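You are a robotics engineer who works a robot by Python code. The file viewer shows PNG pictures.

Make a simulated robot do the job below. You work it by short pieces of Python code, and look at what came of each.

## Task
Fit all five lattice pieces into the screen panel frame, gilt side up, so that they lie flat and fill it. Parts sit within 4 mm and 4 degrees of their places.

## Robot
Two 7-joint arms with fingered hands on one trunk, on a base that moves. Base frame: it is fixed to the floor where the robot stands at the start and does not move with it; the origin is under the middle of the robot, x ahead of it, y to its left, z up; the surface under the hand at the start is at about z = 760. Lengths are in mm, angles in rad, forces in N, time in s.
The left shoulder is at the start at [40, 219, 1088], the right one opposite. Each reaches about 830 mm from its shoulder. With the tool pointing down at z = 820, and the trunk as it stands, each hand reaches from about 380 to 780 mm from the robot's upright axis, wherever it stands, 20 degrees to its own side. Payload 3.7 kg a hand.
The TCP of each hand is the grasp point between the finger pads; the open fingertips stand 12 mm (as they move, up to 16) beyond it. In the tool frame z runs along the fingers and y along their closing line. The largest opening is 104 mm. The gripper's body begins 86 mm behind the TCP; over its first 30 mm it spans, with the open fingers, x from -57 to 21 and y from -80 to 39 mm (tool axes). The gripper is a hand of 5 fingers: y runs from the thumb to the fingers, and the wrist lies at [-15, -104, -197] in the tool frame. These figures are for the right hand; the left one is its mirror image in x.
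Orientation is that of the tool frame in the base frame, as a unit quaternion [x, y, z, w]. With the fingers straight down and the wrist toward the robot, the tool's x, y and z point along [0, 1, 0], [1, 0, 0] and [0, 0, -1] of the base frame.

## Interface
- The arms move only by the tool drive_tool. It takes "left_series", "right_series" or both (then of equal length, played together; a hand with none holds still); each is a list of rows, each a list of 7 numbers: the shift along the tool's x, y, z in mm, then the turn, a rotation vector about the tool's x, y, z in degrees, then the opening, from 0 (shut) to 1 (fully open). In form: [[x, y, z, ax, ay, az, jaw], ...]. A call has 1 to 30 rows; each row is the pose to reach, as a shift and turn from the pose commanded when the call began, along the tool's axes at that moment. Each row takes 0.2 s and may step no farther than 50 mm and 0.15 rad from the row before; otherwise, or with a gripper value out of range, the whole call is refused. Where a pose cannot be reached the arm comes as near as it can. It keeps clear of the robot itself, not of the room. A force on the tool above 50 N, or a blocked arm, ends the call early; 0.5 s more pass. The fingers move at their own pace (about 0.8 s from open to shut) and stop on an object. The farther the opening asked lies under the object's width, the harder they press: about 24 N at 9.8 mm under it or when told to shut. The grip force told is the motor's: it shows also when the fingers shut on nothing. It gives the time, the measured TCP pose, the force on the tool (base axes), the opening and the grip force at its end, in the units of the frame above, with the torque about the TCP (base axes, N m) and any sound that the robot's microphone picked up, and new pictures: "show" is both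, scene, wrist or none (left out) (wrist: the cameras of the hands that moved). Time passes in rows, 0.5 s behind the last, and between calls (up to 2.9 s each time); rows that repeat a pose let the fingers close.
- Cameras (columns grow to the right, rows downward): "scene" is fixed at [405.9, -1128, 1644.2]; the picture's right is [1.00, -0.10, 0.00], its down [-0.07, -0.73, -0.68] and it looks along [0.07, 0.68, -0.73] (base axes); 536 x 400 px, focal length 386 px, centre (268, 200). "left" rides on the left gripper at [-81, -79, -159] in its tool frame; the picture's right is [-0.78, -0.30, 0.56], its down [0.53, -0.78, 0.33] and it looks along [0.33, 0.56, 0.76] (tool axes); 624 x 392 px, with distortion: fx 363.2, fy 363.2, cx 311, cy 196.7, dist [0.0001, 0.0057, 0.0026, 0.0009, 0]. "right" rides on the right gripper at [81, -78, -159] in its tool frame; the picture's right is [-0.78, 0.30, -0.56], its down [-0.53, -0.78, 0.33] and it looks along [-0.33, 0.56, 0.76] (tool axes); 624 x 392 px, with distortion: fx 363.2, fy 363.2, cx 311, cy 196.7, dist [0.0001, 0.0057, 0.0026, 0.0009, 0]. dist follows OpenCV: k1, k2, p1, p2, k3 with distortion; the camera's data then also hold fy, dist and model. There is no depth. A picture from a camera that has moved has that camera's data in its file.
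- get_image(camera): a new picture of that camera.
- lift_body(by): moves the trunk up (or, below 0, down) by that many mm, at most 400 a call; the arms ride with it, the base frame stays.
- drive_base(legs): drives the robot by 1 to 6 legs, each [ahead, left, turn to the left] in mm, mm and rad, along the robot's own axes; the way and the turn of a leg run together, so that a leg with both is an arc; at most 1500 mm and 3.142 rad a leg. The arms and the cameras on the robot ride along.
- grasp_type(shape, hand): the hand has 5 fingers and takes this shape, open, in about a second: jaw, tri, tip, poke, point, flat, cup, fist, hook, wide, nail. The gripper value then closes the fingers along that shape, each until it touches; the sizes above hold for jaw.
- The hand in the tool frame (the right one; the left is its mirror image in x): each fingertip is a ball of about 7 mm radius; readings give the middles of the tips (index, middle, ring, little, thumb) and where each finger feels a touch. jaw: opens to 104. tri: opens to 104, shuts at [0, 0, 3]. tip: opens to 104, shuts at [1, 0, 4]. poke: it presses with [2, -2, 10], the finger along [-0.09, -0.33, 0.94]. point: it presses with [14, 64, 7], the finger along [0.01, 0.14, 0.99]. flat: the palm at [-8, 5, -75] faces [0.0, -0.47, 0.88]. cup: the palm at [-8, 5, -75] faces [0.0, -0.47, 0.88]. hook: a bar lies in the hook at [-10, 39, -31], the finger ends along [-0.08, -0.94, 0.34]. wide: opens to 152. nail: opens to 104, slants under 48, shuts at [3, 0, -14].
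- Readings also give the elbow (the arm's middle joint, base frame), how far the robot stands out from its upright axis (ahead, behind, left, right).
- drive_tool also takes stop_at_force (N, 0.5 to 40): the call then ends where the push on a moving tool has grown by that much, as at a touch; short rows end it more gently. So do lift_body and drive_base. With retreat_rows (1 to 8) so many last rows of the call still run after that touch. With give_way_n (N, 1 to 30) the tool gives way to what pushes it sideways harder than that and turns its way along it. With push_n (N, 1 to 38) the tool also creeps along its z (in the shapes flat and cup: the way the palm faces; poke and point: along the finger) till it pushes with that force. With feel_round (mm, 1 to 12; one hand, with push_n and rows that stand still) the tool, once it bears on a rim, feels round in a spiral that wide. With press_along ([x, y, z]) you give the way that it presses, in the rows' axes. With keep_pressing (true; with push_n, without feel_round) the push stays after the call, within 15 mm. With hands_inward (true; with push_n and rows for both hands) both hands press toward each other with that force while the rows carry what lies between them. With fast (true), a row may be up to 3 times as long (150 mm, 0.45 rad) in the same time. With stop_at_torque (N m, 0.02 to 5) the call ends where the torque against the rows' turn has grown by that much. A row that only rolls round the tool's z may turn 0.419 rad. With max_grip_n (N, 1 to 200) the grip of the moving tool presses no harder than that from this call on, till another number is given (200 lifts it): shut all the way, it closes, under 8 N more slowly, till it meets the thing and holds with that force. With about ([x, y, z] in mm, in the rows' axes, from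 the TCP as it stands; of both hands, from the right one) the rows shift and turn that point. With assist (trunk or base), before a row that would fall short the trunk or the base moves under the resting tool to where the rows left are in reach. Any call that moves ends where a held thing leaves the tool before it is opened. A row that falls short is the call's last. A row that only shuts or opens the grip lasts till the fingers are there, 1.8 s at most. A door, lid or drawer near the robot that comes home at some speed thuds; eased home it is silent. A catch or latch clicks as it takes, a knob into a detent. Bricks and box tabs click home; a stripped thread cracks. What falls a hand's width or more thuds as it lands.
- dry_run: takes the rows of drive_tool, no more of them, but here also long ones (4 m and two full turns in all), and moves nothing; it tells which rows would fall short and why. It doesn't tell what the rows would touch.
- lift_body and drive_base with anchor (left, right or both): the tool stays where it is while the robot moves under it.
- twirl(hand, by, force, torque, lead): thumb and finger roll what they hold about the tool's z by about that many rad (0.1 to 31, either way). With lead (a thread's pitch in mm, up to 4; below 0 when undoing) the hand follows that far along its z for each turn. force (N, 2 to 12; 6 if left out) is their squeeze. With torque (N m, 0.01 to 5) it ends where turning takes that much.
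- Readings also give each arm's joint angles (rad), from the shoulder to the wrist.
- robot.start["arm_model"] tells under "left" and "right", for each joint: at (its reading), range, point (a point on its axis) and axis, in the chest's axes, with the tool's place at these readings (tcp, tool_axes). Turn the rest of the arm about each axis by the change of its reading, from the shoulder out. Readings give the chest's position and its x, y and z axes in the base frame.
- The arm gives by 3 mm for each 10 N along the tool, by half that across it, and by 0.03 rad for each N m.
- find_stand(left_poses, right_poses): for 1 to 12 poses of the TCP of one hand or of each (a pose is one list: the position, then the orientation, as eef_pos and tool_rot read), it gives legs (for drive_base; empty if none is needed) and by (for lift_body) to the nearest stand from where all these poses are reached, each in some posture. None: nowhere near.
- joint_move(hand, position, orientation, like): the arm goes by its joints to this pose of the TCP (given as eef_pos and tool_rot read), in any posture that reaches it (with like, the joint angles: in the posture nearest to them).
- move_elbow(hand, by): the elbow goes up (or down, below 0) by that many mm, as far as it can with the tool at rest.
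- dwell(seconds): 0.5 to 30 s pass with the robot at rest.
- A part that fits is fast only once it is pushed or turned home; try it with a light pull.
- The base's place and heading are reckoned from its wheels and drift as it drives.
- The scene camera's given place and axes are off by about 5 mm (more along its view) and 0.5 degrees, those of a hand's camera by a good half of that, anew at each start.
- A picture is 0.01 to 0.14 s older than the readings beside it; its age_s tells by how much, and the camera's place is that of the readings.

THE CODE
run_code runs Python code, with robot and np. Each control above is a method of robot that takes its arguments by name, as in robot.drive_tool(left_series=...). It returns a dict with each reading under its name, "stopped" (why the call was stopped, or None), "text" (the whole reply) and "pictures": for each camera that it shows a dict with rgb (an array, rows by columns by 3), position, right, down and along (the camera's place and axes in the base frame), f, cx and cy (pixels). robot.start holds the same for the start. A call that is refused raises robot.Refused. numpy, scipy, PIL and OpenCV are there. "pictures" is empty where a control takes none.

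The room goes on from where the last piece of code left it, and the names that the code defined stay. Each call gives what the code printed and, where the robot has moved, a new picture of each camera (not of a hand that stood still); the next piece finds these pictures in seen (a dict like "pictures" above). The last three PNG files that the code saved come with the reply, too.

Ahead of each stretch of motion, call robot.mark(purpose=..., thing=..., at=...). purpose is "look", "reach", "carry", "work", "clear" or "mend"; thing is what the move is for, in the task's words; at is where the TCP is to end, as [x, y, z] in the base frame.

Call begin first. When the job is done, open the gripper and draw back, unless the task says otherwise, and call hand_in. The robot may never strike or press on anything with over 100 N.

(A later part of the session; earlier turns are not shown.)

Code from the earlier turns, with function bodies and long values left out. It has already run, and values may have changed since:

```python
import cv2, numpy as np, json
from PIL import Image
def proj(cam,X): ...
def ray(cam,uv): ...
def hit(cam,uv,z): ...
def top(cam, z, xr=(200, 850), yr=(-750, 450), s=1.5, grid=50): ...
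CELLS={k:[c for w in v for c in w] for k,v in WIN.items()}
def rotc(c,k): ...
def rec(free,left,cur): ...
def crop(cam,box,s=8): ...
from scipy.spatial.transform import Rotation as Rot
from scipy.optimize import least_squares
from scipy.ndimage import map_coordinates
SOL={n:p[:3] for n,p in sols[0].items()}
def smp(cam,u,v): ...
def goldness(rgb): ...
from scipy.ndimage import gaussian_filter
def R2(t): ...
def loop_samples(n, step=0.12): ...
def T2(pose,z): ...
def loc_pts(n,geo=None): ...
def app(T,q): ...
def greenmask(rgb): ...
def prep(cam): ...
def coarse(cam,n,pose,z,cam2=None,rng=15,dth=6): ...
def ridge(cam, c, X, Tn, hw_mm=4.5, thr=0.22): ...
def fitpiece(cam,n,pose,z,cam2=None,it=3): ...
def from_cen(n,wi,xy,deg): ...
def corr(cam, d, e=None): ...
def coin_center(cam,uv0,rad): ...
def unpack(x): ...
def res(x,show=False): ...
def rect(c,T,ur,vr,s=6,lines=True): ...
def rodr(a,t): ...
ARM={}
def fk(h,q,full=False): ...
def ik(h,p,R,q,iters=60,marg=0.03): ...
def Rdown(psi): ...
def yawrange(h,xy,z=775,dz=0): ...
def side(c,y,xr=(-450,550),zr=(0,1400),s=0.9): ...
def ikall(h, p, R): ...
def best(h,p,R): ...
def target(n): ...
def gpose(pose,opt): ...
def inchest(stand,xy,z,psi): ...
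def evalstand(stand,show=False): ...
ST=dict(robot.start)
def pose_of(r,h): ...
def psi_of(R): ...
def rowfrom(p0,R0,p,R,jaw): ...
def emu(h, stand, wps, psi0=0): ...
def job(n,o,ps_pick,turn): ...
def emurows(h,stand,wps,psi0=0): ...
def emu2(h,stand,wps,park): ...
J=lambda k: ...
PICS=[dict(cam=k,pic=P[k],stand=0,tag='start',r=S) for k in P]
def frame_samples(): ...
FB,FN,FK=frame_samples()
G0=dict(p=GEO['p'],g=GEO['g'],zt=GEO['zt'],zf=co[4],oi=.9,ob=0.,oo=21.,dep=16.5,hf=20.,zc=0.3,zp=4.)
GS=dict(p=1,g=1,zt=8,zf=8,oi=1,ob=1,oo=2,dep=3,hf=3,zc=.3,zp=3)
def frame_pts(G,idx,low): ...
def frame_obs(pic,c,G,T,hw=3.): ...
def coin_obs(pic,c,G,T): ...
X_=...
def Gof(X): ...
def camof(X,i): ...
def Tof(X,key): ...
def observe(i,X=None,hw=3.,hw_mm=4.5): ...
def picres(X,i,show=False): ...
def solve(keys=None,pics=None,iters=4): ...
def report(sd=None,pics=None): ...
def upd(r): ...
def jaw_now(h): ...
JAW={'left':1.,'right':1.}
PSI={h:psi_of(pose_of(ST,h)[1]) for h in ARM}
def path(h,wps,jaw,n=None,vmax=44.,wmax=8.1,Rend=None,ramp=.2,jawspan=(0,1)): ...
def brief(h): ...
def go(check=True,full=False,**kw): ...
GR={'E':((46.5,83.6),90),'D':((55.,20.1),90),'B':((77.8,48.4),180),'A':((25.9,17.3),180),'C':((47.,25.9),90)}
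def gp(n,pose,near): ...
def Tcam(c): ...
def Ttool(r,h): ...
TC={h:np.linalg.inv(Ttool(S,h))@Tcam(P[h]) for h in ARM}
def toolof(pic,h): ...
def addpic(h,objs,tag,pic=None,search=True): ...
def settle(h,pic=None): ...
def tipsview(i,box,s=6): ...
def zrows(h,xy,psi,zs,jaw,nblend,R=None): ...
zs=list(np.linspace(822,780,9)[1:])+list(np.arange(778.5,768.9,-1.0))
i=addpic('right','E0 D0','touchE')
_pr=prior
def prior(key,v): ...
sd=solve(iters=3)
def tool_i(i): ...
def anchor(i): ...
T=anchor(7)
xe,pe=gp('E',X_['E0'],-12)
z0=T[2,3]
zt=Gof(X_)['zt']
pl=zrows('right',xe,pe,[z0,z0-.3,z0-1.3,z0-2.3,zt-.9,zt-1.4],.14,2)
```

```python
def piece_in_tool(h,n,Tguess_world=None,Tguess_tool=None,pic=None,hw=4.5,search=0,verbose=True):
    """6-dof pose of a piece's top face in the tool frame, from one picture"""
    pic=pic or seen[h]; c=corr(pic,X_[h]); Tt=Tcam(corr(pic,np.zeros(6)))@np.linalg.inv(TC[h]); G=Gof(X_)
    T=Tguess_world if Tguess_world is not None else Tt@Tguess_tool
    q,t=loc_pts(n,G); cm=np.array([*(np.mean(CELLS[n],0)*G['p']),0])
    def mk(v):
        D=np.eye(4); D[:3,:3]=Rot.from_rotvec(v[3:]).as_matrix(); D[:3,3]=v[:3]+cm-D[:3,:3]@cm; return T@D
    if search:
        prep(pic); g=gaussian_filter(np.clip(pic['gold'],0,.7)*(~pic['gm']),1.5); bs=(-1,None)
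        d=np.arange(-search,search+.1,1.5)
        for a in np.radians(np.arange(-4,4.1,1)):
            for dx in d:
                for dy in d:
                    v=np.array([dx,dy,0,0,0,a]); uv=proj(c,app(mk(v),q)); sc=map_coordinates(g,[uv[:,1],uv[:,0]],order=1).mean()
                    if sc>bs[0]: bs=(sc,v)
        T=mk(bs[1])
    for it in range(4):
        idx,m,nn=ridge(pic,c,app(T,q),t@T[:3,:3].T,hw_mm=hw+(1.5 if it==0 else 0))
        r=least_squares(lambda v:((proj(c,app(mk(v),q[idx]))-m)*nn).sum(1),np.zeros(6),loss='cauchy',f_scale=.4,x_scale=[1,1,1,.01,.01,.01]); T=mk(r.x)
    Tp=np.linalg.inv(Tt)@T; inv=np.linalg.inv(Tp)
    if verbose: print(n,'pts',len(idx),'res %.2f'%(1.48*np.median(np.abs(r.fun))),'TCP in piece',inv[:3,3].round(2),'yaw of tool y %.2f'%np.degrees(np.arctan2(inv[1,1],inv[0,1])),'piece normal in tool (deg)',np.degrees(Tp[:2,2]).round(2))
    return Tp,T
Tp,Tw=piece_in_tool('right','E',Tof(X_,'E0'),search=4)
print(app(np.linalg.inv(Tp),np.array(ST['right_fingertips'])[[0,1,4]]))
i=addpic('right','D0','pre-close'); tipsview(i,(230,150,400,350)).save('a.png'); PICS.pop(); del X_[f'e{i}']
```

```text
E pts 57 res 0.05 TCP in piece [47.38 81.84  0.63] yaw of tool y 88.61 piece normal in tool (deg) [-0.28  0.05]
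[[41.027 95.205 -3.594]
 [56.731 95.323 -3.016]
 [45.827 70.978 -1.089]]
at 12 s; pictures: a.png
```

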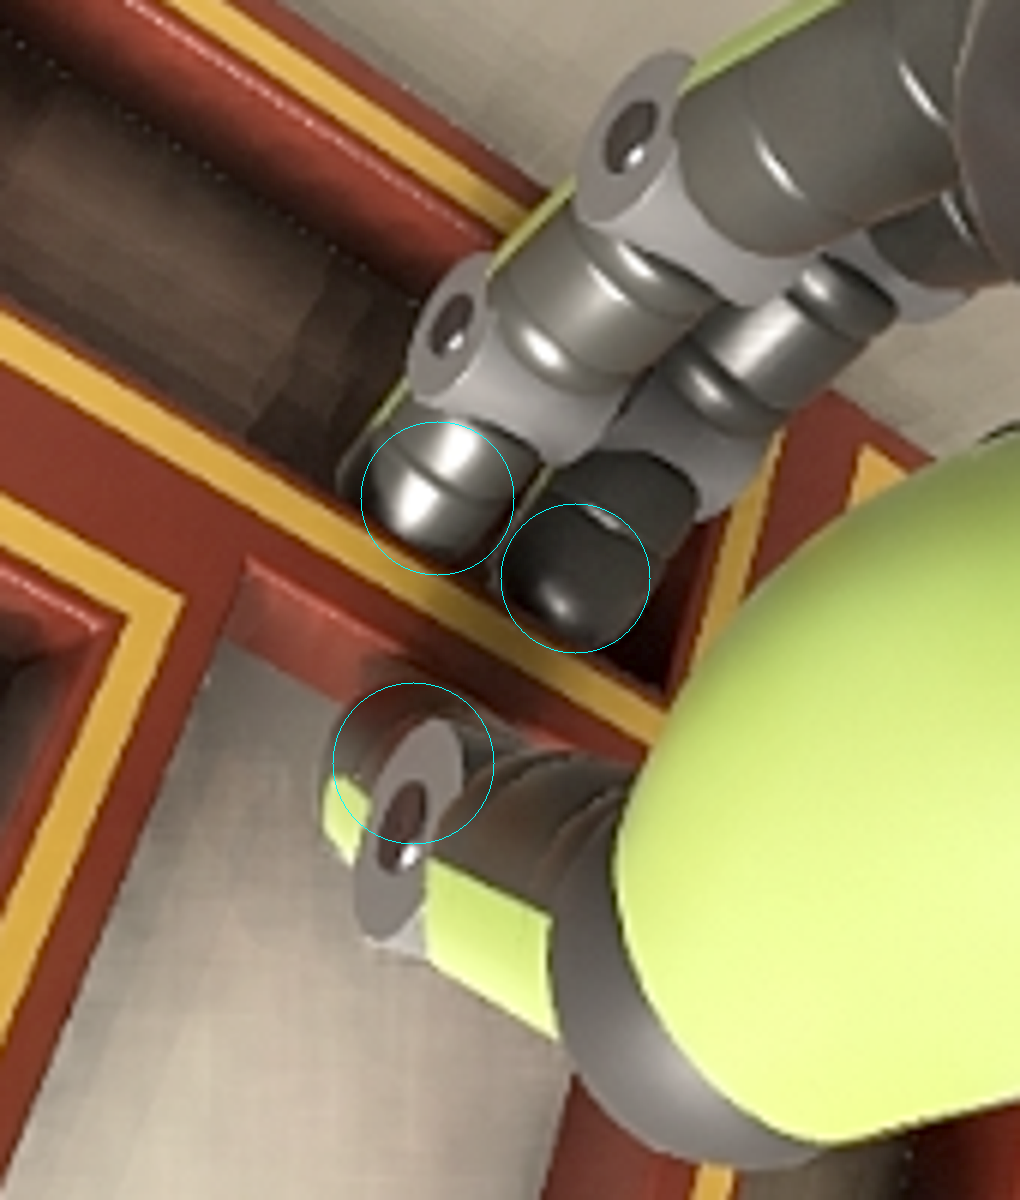

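```python
def rel(h,steps,jaw=None):
    j=JAW[h] if jaw is None else jaw
    return dict(rows=[[*map(float,(list(s)+[0]*6)[:6]),float(j)] for s in steps],psi=PSI[h],jaw=j)
r=go(right=rel('right',[[0,.4,1],[0,.8,2],[0,1,3.2]]),stop_at_force=6.0,check=False)
pic=robot.get_image(camera='right')['pictures']['right']
Tp,Tw=piece_in_tool('right','E',Tguess_tool=Tp,pic=pic,search=3)
d=np.linalg.inv(Tp)[2,3]
if r['stopped'] is None and d<-1.5:
    r=go(right=rel('right',[[0,0,0]],0.),max_grip_n=15,check=False)
    pic=robot.get_image(camera='right')['pictures']['right']
    Tp,Tw=piece_in_tool('right','E',Tguess_tool=Tp,pic=pic,search=3)
```

```text
t 13.2 rows 3 stopped stopped in row 2 (right hand): the held thing left the tool; the commanded pose is now the measured one
right p [ 457.8 -748.1  774.1] psi -12.18 tilt [-0.03 -0.32] F [-0.4, -0.5, -0.3] M [0.0, 0.01, 0.05] gap 16.3 grip 0.0 
   tips [[7.9, 13.9, 4.3], [-9.3, 13.8, 3.4], [-0.5, -15.0, 1.2]] 
   q [0.599, 1.134, -0.531, 1.285, 1.323, -0.935, -0.22] elbow [87.8, -611.5, 979.2]
E pts 57 res 0.07 TCP in piece [47.62 82.35  0.  ] yaw of tool y 88.42 piece normal in tool (deg) [-0.28  0.02]
at 13 s; pictures: scene
```

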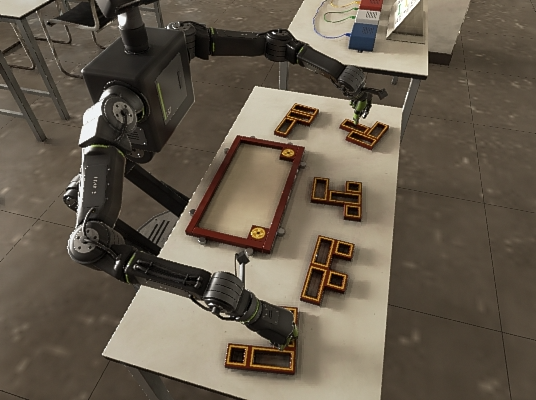

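```python
r=go(right=rel('right',[[0,.3,1],[0,.5,2],[0,.5,2.9]]),stop_at_force=4.0,check=False)
pic=robot.get_image(camera='right')['pictures']['right']
Tp,Tw=piece_in_tool('right','E',Tguess_tool=Tp,pic=pic,search=3)
d=np.linalg.inv(Tp)[2,3]
if d<-1.5:
    r=go(right=rel('right',[[0,0,0]],0.),max_grip_n=15,check=False)
    pic=robot.get_image(camera='right')['pictures']['right']
    Tp,Tw=piece_in_tool('right','E',Tguess_tool=Tp,pic=pic,search=3)
    crop(pic,(80,100,440,392),4).save('a.png')
```

```text
t 14.2 rows 3 stopped None
   right_touch: [-, -, -, -, [3.6, -19.2, 12.7]]
right p [ 458.9 -747.4  773.1] psi -12.18 tilt [-0.03 -0.32] F [-0.2, -0.3, 1.4] M [0.02, 0.03, -0.01] gap 14.3 grip 0.1 
   tips [[7.9, 13.9, 4.3], [-9.3, 13.8, 3.4], [-0.3, -14.5, 3.4]] 
   q [0.593, 1.131, -0.531, 1.283, 1.321, -0.93, -0.22] elbow [88.0, -612.0, 976.7]
E pts 57 res 0.06 TCP in piece [46.83 82.6  -2.38] yaw of tool y 88.40 piece normal in tool (deg) [-0.31  0.1 ]
t 15.1 rows 1 stopped None
   left_mean force: [0.27, 0.3, 0.11]
   right_mean force: [-0.5, -0.08, 1.26]
   right_touch: [[7.8, 5.3, 4.0], [-9.1, 4.6, 5.3], -, -, [1.0, -6.1, 4.5]]
right p [ 458.7 -747.2  772.7] psi -12.18 tilt [-0.11 -0.23] F [-0.3, -0.1, 0.3] M [-0.01, 0.03, 0.04] gap 6.2 grip 14.1 
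   tips [[9.0, 10.3, 3.8], [-9.0, 9.9, 4.2], [0.3, -10.9, 3.0]] 
   q [0.593, 1.131, -0.532, 1.283, 1.321, -0.93, -0.22] elbow [88.0, -612.0, 976.7]
E pts 57 res 0.06 TCP in piece [46.77 83.75 -2.74] yaw of tool y 88.36 piece normal in tool (deg) [-0.29  0.01]
at 15 s; pictures: scene, right, a.png
```

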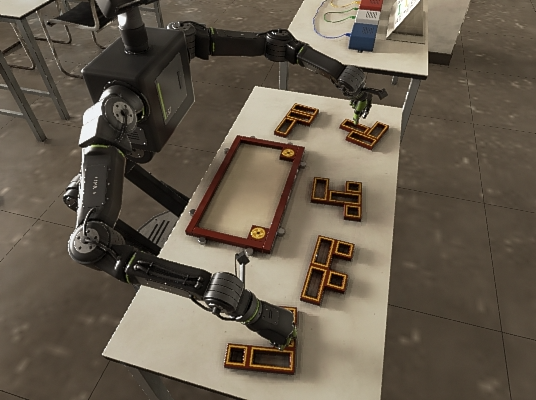

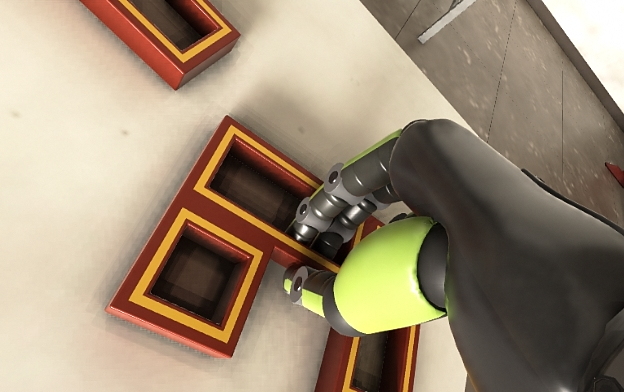

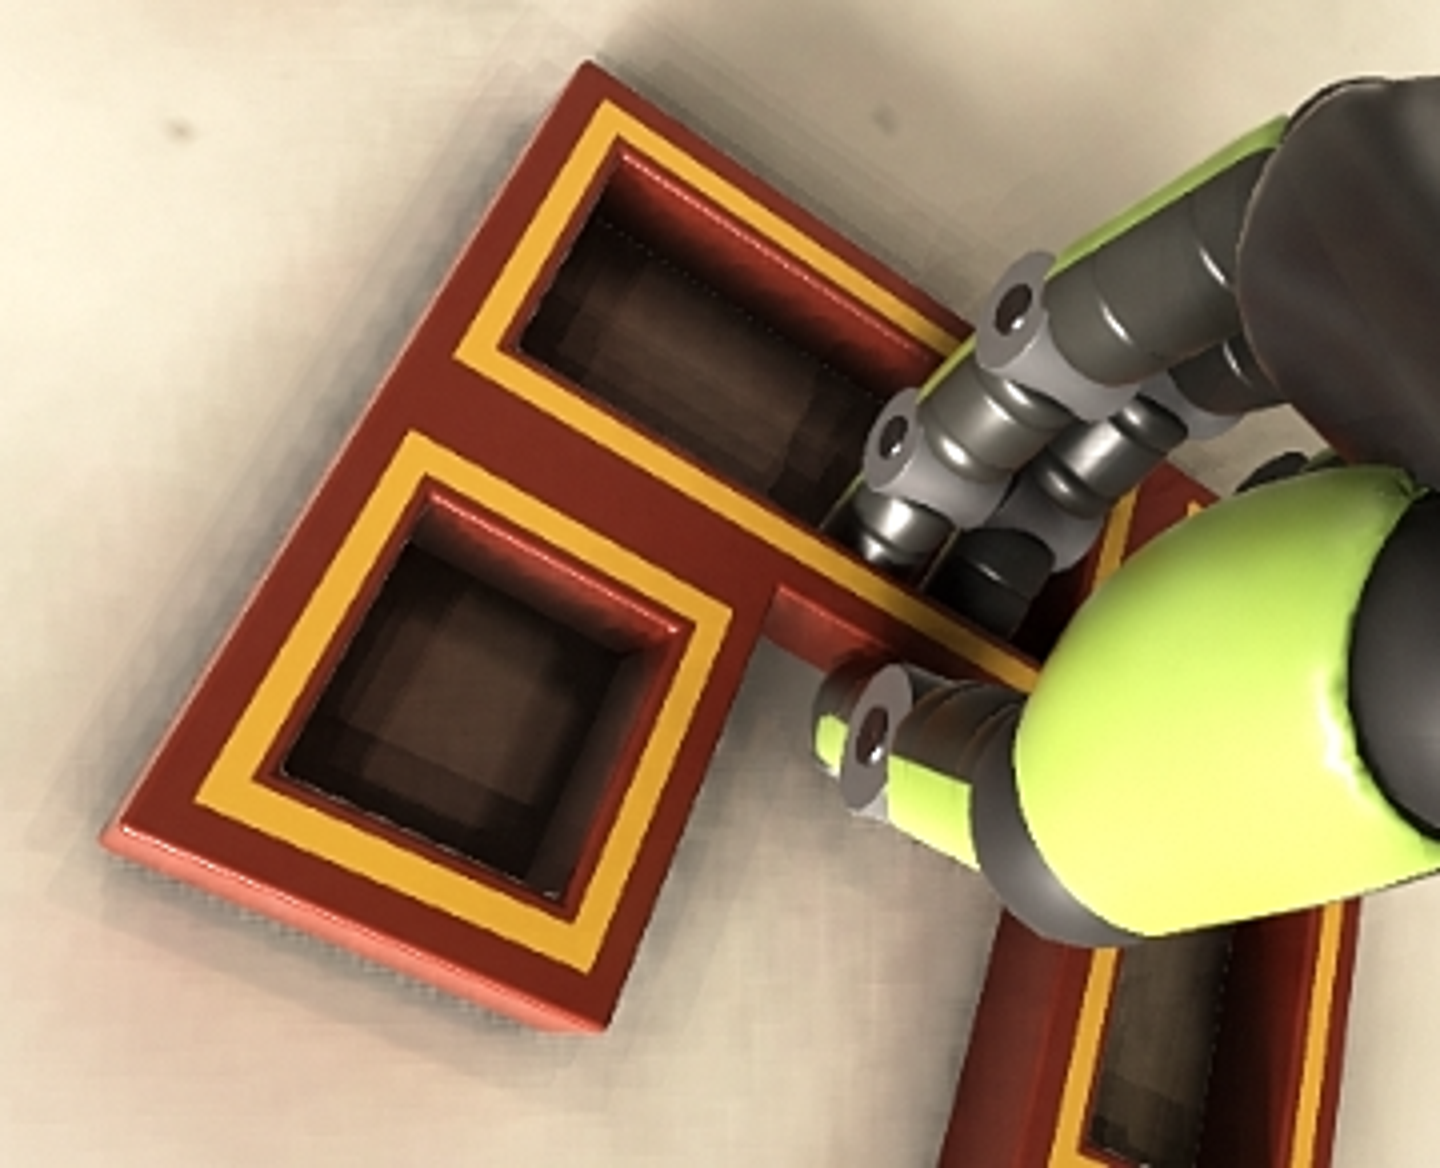

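```python
xt,pt=gp('E',np.array([*(X_['F'][:2]+R2(X_['F'][2])@(np.array(SOL['E'][1:])*Gof(X_)['p'])),X_['F'][2]+np.pi]),160)
robot.mark(purpose='carry',thing='lattice piece E (hook shape)',at=[*map(float,xt),776.])
r=go(right=rel('right',[[0,0,-3],[0,0,-10],[0,0,-22],[0,0,-36],[0,0,-45]]),check=False)
pic=robot.get_image(camera='right')['pictures']['right']
TpE,Tw=piece_in_tool('right','E',Tguess_tool=Tp,pic=pic,search=3); print(xt,pt)
```

```text
t 16.6 rows 5 stopped None
   right_touch: [[8.2, 6.4, 3.7], [-8.9, 5.5, 4.2], -, -, [0.8, -5.4, 3.0]]
right p [ 459.2 -747.3  817.4] psi -12.18 tilt [-0.03 -0.32] F [0.7, 0.0, -0.2] M [-0.01, -0.01, -0.02] gap 5.7 grip 15.2 
   tips [[7.6, 10.2, 3.4], [-9.0, 9.9, 4.2], [-0.2, -9.5, 3.0]] 
   q [0.656, 1.169, -0.511, 1.337, 1.323, -1.026, -0.178] elbow [88.6, -614.2, 994.0]
E pts 56 res 0.06 TCP in piece [46.48 83.46 -2.82] yaw of tool y 89.52 piece normal in tool (deg) [-1.61  0.12]
[ 419.854 -116.191] 159.21112679707443
at 17 s; pictures: scene, right
```

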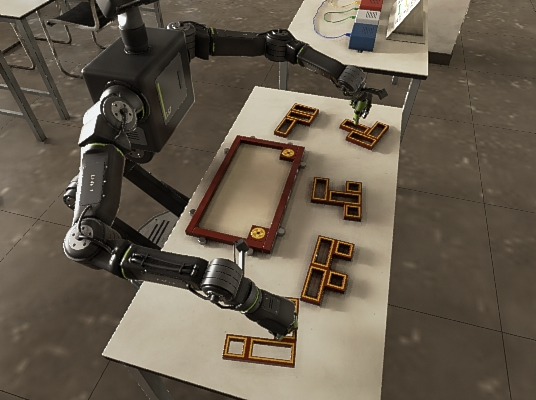

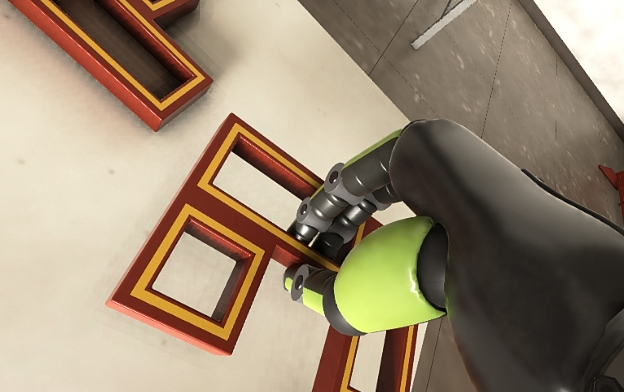

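```python
def Ttarget(n,dz=0,off=(0,0),X=None):
    X=X or X_; G=Gof(X); k,dx,dy=SOL[n]; F=X['F']; o=F[:2]+R2(F[2])@(np.array([dx,dy])*G['p']+np.array(off))
    return T2([o[0],o[1],F[2]+k*np.pi/2],G['zf']+dz)   # piece top about level with the frame top
def near(ps,ref): return ps+360*round((ref-ps)/360)
settle('right')
Tt=Ttarget('E',27)@np.linalg.inv(TpE); pt=near(psi_of(Tt[:3,:3]),160); print(Tt[:3,3],pt)
p0=np.array(ST['right_eef_pos']); pe=Tt[:3,3]
m1=p0+(pe-p0)*.3; m2=p0+(pe-p0)*.88
ps0=PSI['right']
pl=path('right',[[m1[0],m1[1],840,ps0+(pt-ps0)*.3],[m2[0],m2[1],832,ps0+(pt-ps0)*.9],[*pe,pt]],0.,Rend=Tt[:3,:3],ramp=.17)
r=go(right=pl)
```

```text
[ 419.975 -116.259  803.39 ] 158.72639485935457
t 22.3 rows 26 stopped None
   right_touch: [[7.7, 5.6, 2.7], [-9.2, 4.5, 3.9], -, -, [-0.2, -4.9, 2.1]]
right p [ 420.7 -116.2  805.3] psi 158.66 tilt [0.24 1.69] F [0.3, 0.2, -1.5] M [0.0, 0.04, 0.0] gap 6.7 grip 14.8 
   tips [[7.5, 9.2, 3.9], [-9.0, 9.9, 4.2], [-0.2, -9.5, 3.0]] 
   q [1.157, 0.023, -1.375, 1.536, 1.805, -1.728, -1.573] elbow [370.2, -396.7, 965.0]
at 22 s; pictures: scene, right
```

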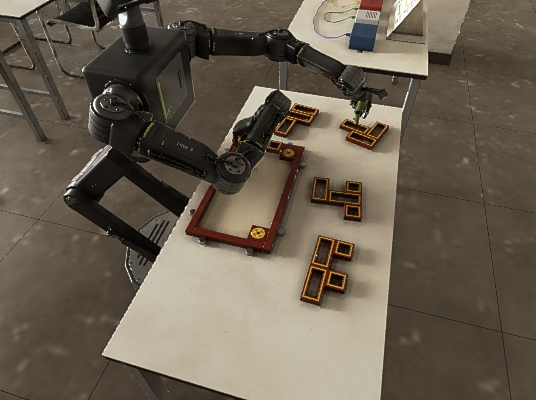

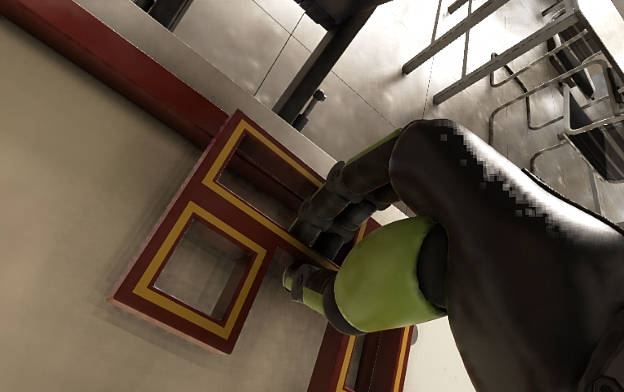

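```python
def outline(n,ins,G):
    cs=set(CELLS[n]); segs=[]
    for (i,j) in cs:
        for d in((1,0),(0,1),(-1,0),(0,-1)):
            if (i+d[0],j+d[1]) in cs: continue
            d=np.array(d); t=np.array([-d[1],d[0]]); e=[]
            for sg in(-1,1):
                a=tuple(np.array([i,j])+sg*t); b=tuple(np.array([i,j])+sg*t+d)
                k=-ins if a not in cs else (ins if b in cs else 0)
                e.append(np.array([i,j])*G['p']+d*(G['p']/2-ins)+sg*t*(G['p']/2+k))
            segs.append(e)
    return segs
def draw(im,c,box,s,T,a,b,col):
    X=app(T,np.linspace(a,b,60)); ok=((X-c['position'])@c['along'])>20
    uv=((proj(c,X[ok])-box[:2]+.5)*s); uv=uv[(np.abs(uv)<6000).all(1)]
    if len(uv)>1: cv2.polylines(im,[uv.astype(np.int32)],False,col,1,cv2.LINE_AA)
def overlay(i,box=(0,0,624,392),s=3,extra=(),gam=.6):
    o=PICS[i]; c=camof(X_,i); G=Gof(X_); im=np.ascontiguousarray((255*(np.array(crop(o['pic'],box,s))/255.)**gam).astype(np.uint8)); T=Tof(X_,'F'); p=G['p']
    for off,zs,col in((G['oi'],(0,-G['dep']),(0,255,255)),(G['oo'],(0,-G['hf']),(0,160,255))):
        cs=[(-p/2-off,-p/2-off),(7.5*p+off,-p/2-off),(7.5*p+off,3.5*p+off),(-p/2-off,3.5*p+off)]
        for z in zs:
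            for k in range(4): draw(im,c,box,s,T,[*cs[k],z],[*cs[(k+1)%4],z],col)
    for u0,u1 in((-.5,.5),(7.5,6.5)):
        draw(im,c,box,s,T,[u0*p,2.5*p,0],[u1*p,2.5*p,0],(0,255,255)); draw(im,c,box,s,T,[u1*p,2.5*p,0],[u1*p,3.5*p,0],(0,255,255))
    for n,Tn,col in extra:
        for a,b in outline(n,1.1,G): draw(im,c,box,s,Tn,[*a,0],[*b,0],col)
    if 'F' in o.get('obs',{}):
        for m in o['obs']['F'][2]: cv2.circle(im,tuple(((m-box[:2]+.5)*s).astype(int).tolist()),2,(255,255,0),-1)
    return Image.fromarray(im)
TpE2,Tw=piece_in_tool('right','E',Tguess_tool=TpE,search=0)
i=addpic('right','F','hoverE-place'); observe(i,hw=5.); picres(X_,i,True)
overlay(i,extra=[('E',Tw,(0,255,0))]).save('a.png'); overlay(i,(290,190,450,392),7).save('b.png')
crop(seen['scene'],(200,90,330,200),10).save('c.png')
```

```text
E pts 54 res 0.07 TCP in piece [46.01 83.42 -2.99] yaw of tool y 90.16 piece normal in tool (deg) [-4.27 -1.51]
8 right hoverE-place  F:13/6.21 e [0. 0. 0. 0. 0. 0.]
at 22 s; pictures: a.png, b.png, c.png
```

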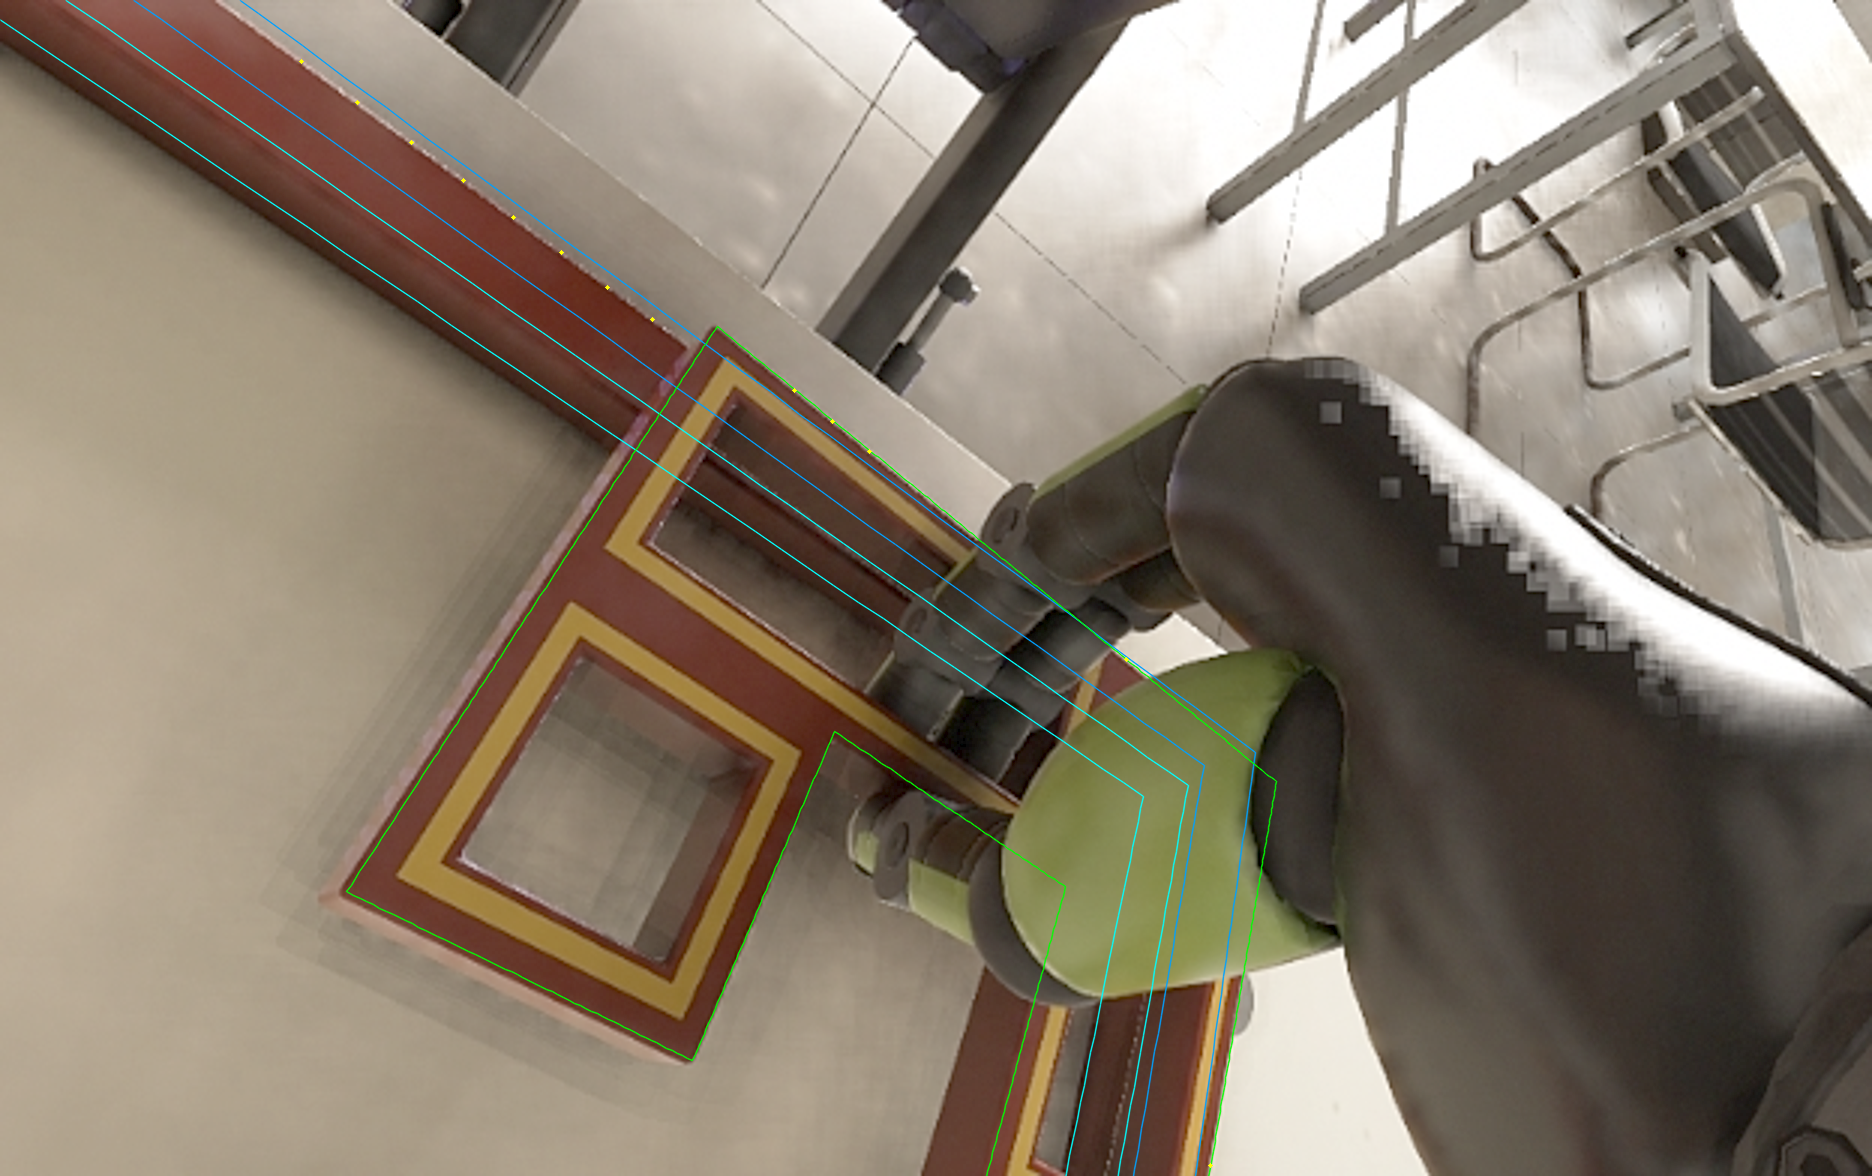

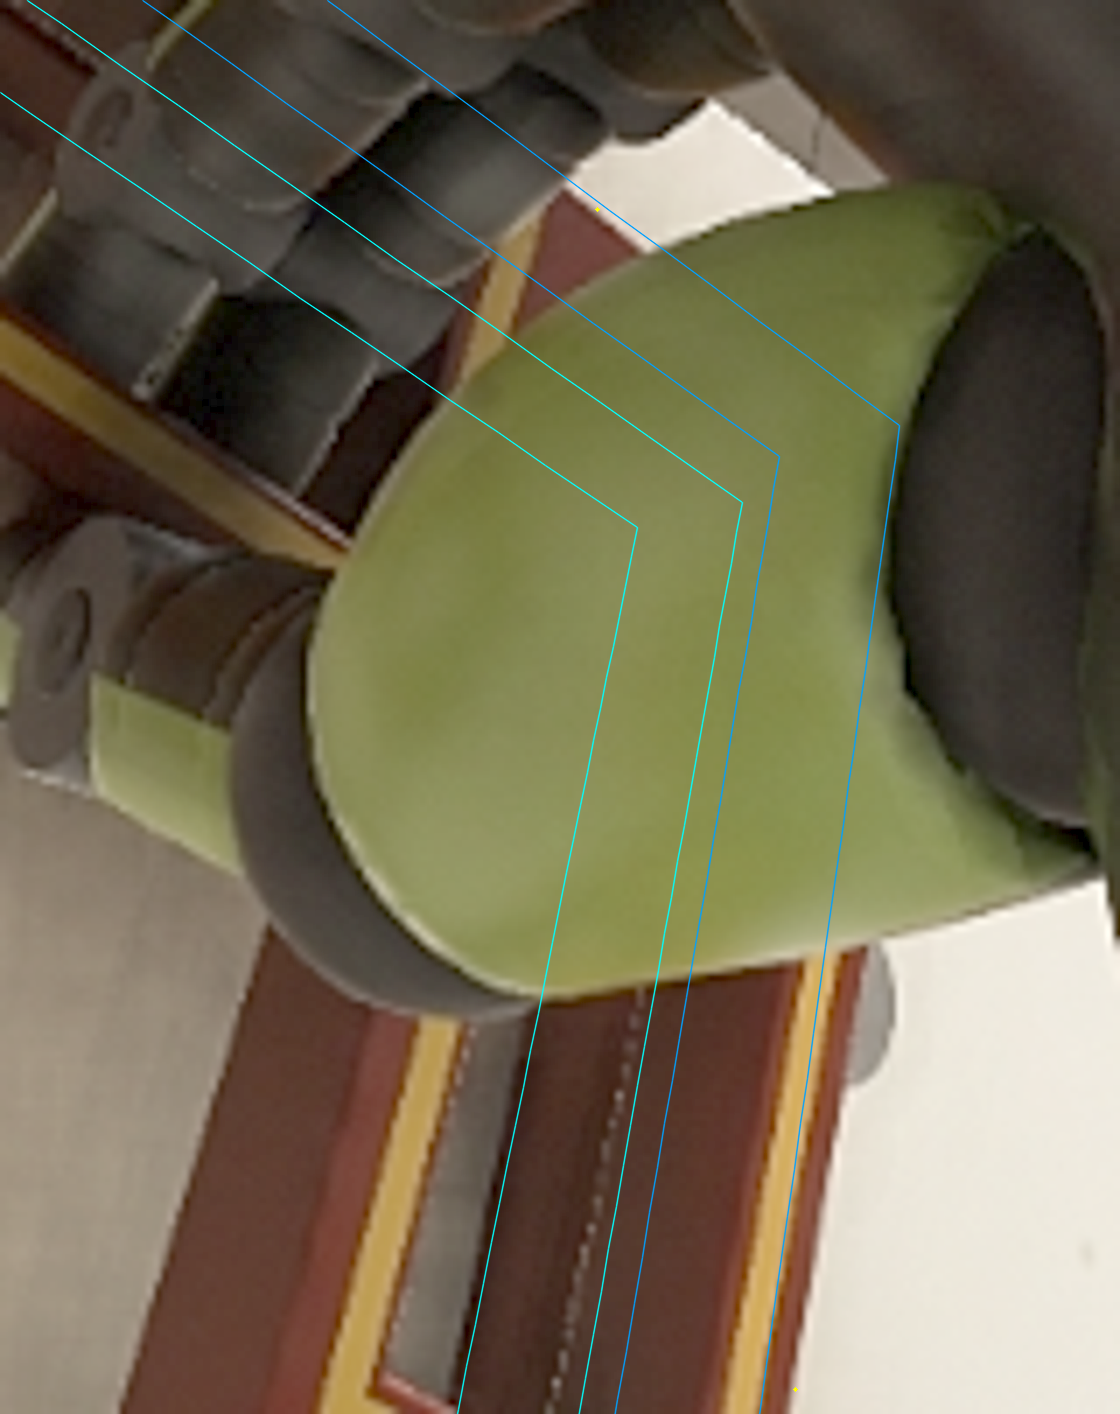

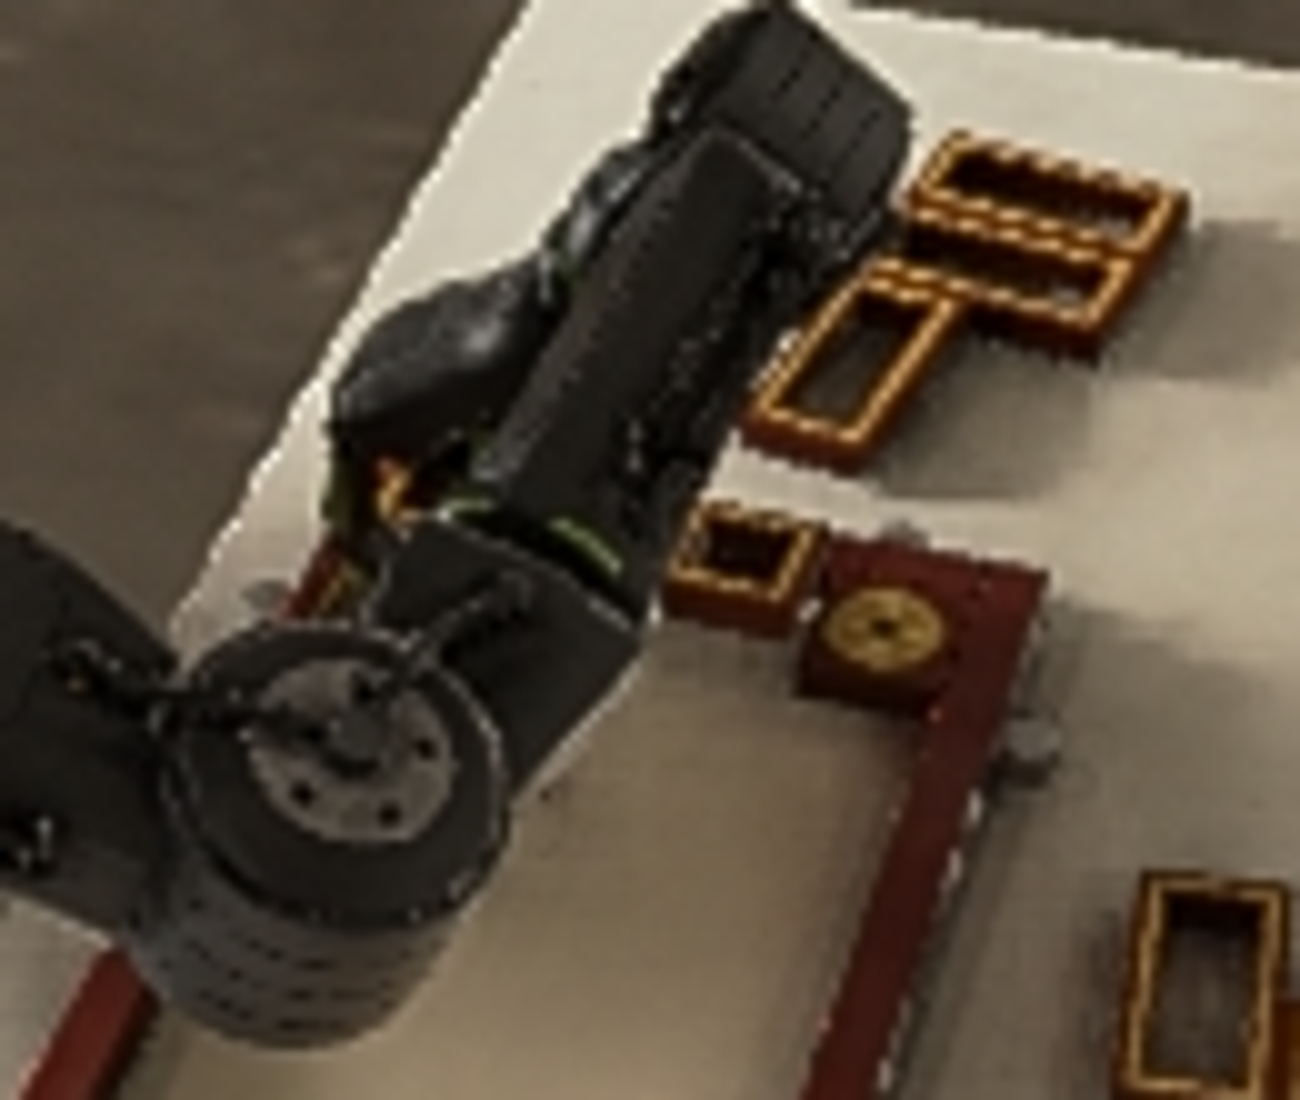

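```python
def trace(pic,a,b,kind,n=16,hw=3.):
    f=pic['rgb'].astype(float); a=np.array(a,float);b=np.array(b,float); t=(b-a)/np.linalg.norm(b-a); nn=np.array([-t[1],t[0]])
    s=np.linspace(-hw,hw,31); out=[]
    for c in np.linspace(a,b,n):
        Q=c+s[:,None]*nn
        sam=lambda im:np.mean([map_coordinates(im,[Q[:,1]+k*t[1],Q[:,0]+k*t[0]],order=1,mode='nearest') for k in(-2,-1,0,1,2)],0)
        if kind=='ridge': pr=sam(f[...,1]); pr=pr-np.linspace(pr[0],pr[-1],len(s)); w=np.clip(pr-.5*pr.max(),0,None)
        else:
            pr=sam((f[...,0]-f[...,1])/(f[...,0]+f[...,1]+10) if kind=='chroma' else f[...,1] if kind=='lum' else f[...,0]-1.12*f[...,1])
            g=np.abs(np.gradient(gaussian_filter(pr,1.5))); w=np.clip(g-.5*g.max(),0,None)
        out.append(c+nn*(w@s/w.sum()))
    return np.array(out)
pic=PICS[8]['pic']; c=camof(X_,8); G=Gof(X_); Ti=np.linalg.inv(Tof(X_,'F')); p=G['p']
E8={'near_out_top':(trace(pic,(80,5),(222,110),'red'),0,1,-p/2-G['oo']),
    'near_in_bot':(trace(pic,(6,21.5),(195,142),'red'),-G['dep'],1,-p/2-G['oi']),
    'near_in_bot_l':(trace(pic,(6,21.5),(195,142),'lum'),-G['dep'],1,-p/2-G['oi']),
    'left_in_top':(trace(pic,(380.5,334),(369,388),'ridge',8),0,0,-p/2-G['oi']),
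    'left_in_bot':(trace(pic,(364.5,340),(355.5,388),'lum',8,2.5),-G['dep'],0,-p/2-G['oi'])}
for k,(uv,z,ax,val) in E8.items():
    X=app(Ti,hit(c,uv,G['zf']+z)); print(k,'along',X[[0,-1],1-ax].round(0),'err',(X[:,ax]-val).round(1))
print('cam in frame',app(Ti,c['position'][None]))
cl8=corr(pic,X_['right'])
im=rect(c,Tof(X_,'F'),(-60,260),(-70,110),5,lines=False); Image.fromarray((255*np.clip(im/200.,0,1)**.6).astype(np.uint8)).save('a.png')
```

```text
near_out_top along [218. 132.] err [3.4 3.3 3.2 3.4 3.3 3.4 3.4 3.3 3.3 3.2 3.3 3.2 3.3 3.2 3.2 3.4]
near_in_bot along [238. 134.] err [4.  3.9 3.8 3.7 3.6 3.7 3.5 3.5 3.7 3.6 3.6 3.7 3.6 3.5 3.5 3.2]
near_in_bot_l along [238. 134.] err [4.2 3.9 3.8 3.8 3.9 3.8 3.7 3.9 3.8 3.8 3.8 3.8 3.9 3.8 3.7 3.8]
left_in_top along [28. 60.] err [1.6 1.6 1.9 2.1 2.2 2.7 2.7 3.1]
left_in_bot along [31. 61.] err [1.5 1.5 1.5 1.6 1.5 1.4 1.5 1.5]
cam in frame [[142.283 101.882 178.159]]
at 22 s; pictures: a.png
```

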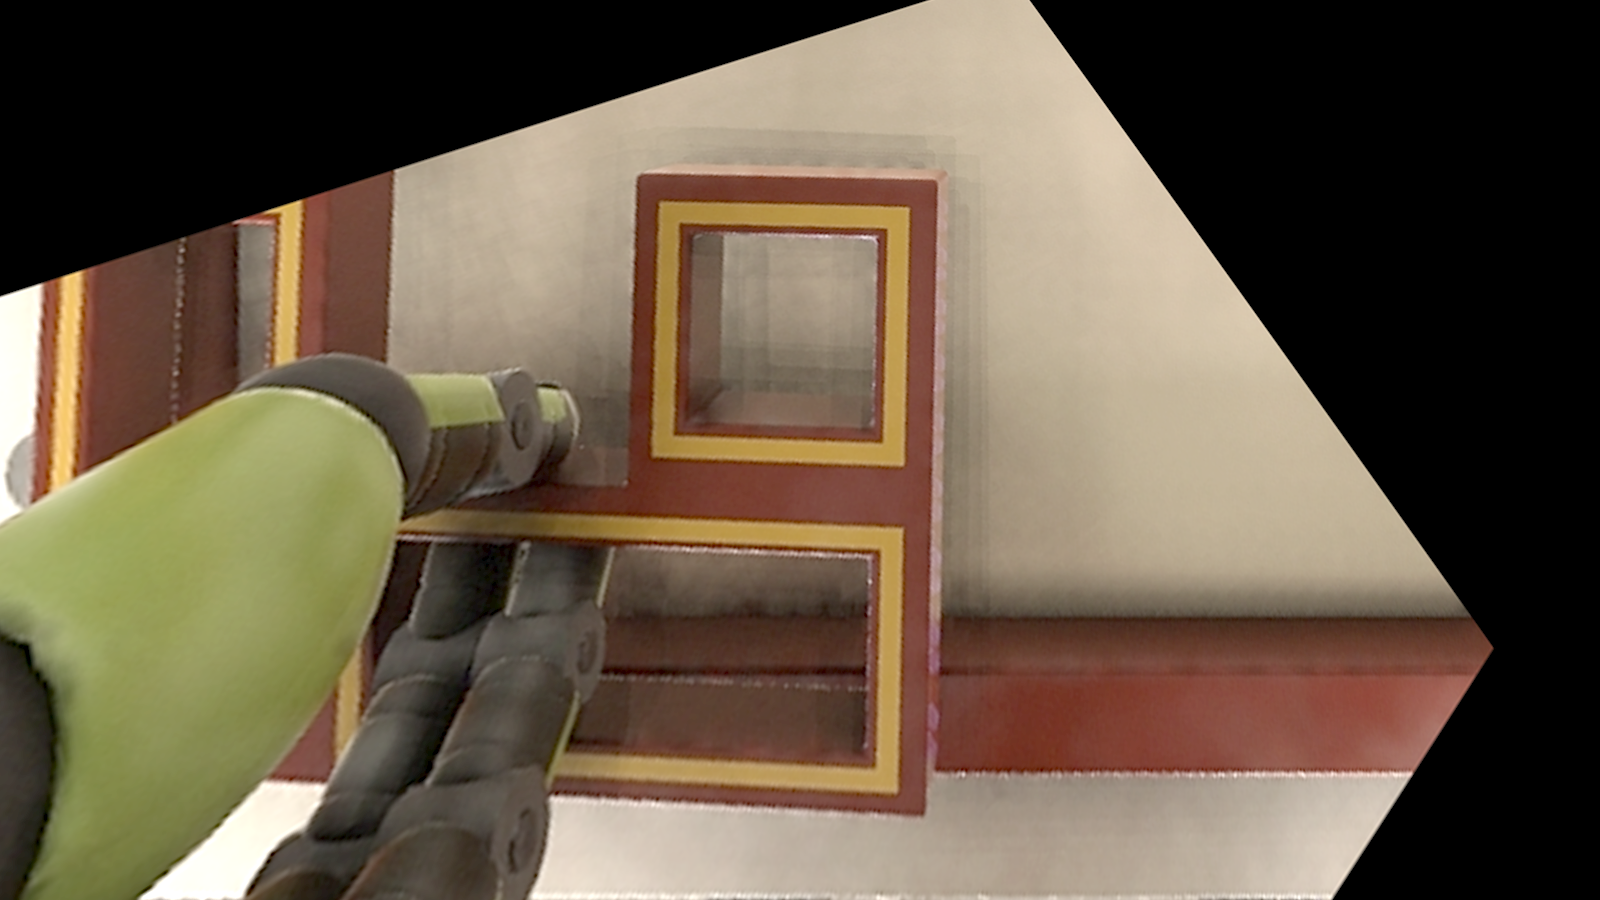

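```python
def manual_F(i,lines):
    # lines: list of (uv points, kind(0 inner,1 block,2 outer), air normal (u,v), low)
    o=PICS[i]; c=camof(X_,i); G=Gof(X_); T=Tof(X_,'F'); I=[];Lw=[];M=[];NN=[]
    for uv,kind,nrm,low in lines:
        mu=uv.mean(0); t=np.linalg.svd(uv-mu)[2][0]; nn=np.array([-t[1],t[0]]); s=(uv-mu)@t
        idx=np.where((FK==kind)&(FN@np.array(nrm)>.9))[0]; pr=proj(c,app(T,frame_pts(G,idx,low+0*idx)))
        ok=((pr-mu)@t>s.min()-6)&((pr-mu)@t<s.max()+6)&(np.abs((pr-mu)@nn)<14)
        for j,q in zip(idx[ok],pr[ok]): I.append(j);Lw.append(low);M.append(q-nn*((q-mu)@nn));NN.append(nn)
    o['obs']['F']=(np.array(I),np.array(Lw,float),np.array(M),np.array(NN)); o['coins']=o.get('coins',[]); o['manual']=True
manual_F(8,[(E8['near_out_top'][0],2,(0,-1),0),(E8['near_in_bot'][0],0,(0,1),1),(E8['left_in_bot'][0],0,(1,0),1)])
G0['zt']=775.2; GS['zt']=.5
sd=solve(iters=5); report(sd,[1,3,5,7,8])
def place_err(h,n,i,Tp):
    T=tool_i(i); D=np.linalg.inv(Tof(X_,'F'))@T@Tp; Tt=np.linalg.inv(Tof(X_,'F'))@Ttarget(n)
    cs=np.array([[*(np.array(c)*Gof(X_)['p']),0] for c in CELLS[n]]); e=app(D,cs)-app(Tt,cs)
    print('offset of cells from place (u,v,z):',e.round(1).tolist(),'yaw %.2f'%np.degrees(Rot.from_matrix(D[:3,:3]@Tt[:3,:3].T).as_rotvec()[2])); return e
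anchor(8); place_err('right','E',8,TpE2)
def toward(h,Tt,n=3,jaw=None,prof=None):
    p0,R0=pose_of(ST,h); dv=Rot.from_matrix(R0.T@Tt[:3,:3]).as_rotvec(); j=JAW[h] if jaw is None else jaw
    a=np.arange(1,n+1)/n; a=a*a*(3-2*a)*.5+a*.5
    rows=[rowfrom(p0,R0,p0+(Tt[:3,3]-p0)*k,R0@Rot.from_rotvec(dv*k).as_matrix(),j) for k in a]
    return dict(rows=rows,psi=near(psi_of(Tt[:3,:3]),PSI[h]),jaw=j)
Tt=Ttarget('E',19.5)@np.linalg.inv(TpE2)
r=go(right=toward('right',Tt,3),max_grip_n=24)
```

```text
1 right start  coin0:0.18 coin1:0.15 F:107/0.12 C0:112/0.08 D0:81/0.14 e [-0.48 -0.08  0.76 -0.08  0.04 -0.02]
3 right drive  coin1:0.14 F:37/0.11 C0:20/0.08 D0:112/0.08 E0:105/0.06 e [ 0.39 -0.03 -0.83  0.09  0.03  0.05]
5 right hoverE  E0:68/0.05 D0:29/0.03 e [ 0.08 -0.27 -0.01 -0.   -0.06 -0.03]
7 right touchE  E0:56/0.06 D0:13/0.11 e [-0.46  0.25 -0.38 -0.01  0.03  0.06]
8 right hoverE-place  F:24/0.08 e [-0.24  0.15  0.2   0.01  0.03 -0.02]
{'p': 52.07, 'g': 6.73, 'zt': 775.19, 'zf': 778.47, 'oi': 0.73, 'ob': -0.71, 'oo': 21.95, 'dep': 15.52, 'hf': 17.62, 'zc': 0.57, 'zp': 4.0}
scene [ 0.64  0.43  1.05  0.24 -0.23 -0.42] [2.09 1.86 1.93 0.09 0.09 0.12]
right [-0.9   2.74  5.24 -0.11 -0.12 -0.27] [0.71 0.57 0.64 0.07 0.07 0.08]
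left [-3.14 -2.32 -2.23 -0.1  -0.24 -0.03] [0.78 0.76 0.64 0.08 0.08 0.08]
drift [ 0.18 -1.12 -0.05] [0.85 1.02 0.07]
F [ 421.83  -55.56 -110.71] [0.57 0.63 0.  ]
A0 [ 642.46  164.3  -120.02] [0.88 0.83 0.  ]
B0 [ 850.44   81.55 -129.88] [0.9  0.87 0.  ]
C0 [ 655.17 -262.57 -105.04] [0.51 0.59 0.  ]
D0 [ 623.31 -502.82 -113.04] [0.53 0.61 0.  ]
E0 [ 388.57 -686.23 -102.28] [0.67 0.69 0.  ]
offset of cells from place (u,v,z): [[-1.2, 0.2, 33.4], [-1.2, 1.0, 31.2], [-1.1, 1.9, 28.9], [-0.2, 1.8, 27.1], [0.7, 1.8, 25.3], [-0.3, 0.2, 31.7]] yaw -0.96
t 23.9 rows 3 stopped None
   right_touch: [[8.0, 4.6, 3.1], [-9.3, 5.3, 4.1], -, -, [-1.1, -5.3, 3.2]]
right p [ 417.1 -117.8  790.7] psi 159.81 tilt [2.86 3.11] F [0.7, -0.4, -0.1] M [-0.02, 0.04, 0.02] gap 4.8 grip 24.4 
   tips [[7.5, 9.2, 3.9], [-10.1, 9.6, 3.3], [-0.5, -8.9, 3.0]] 
   q [1.133, 0.054, -1.389, 1.592, 1.754, -1.691, -1.602] elbow [367.6, -404.6, 959.4]
at 24 s; pictures: scene, right
```

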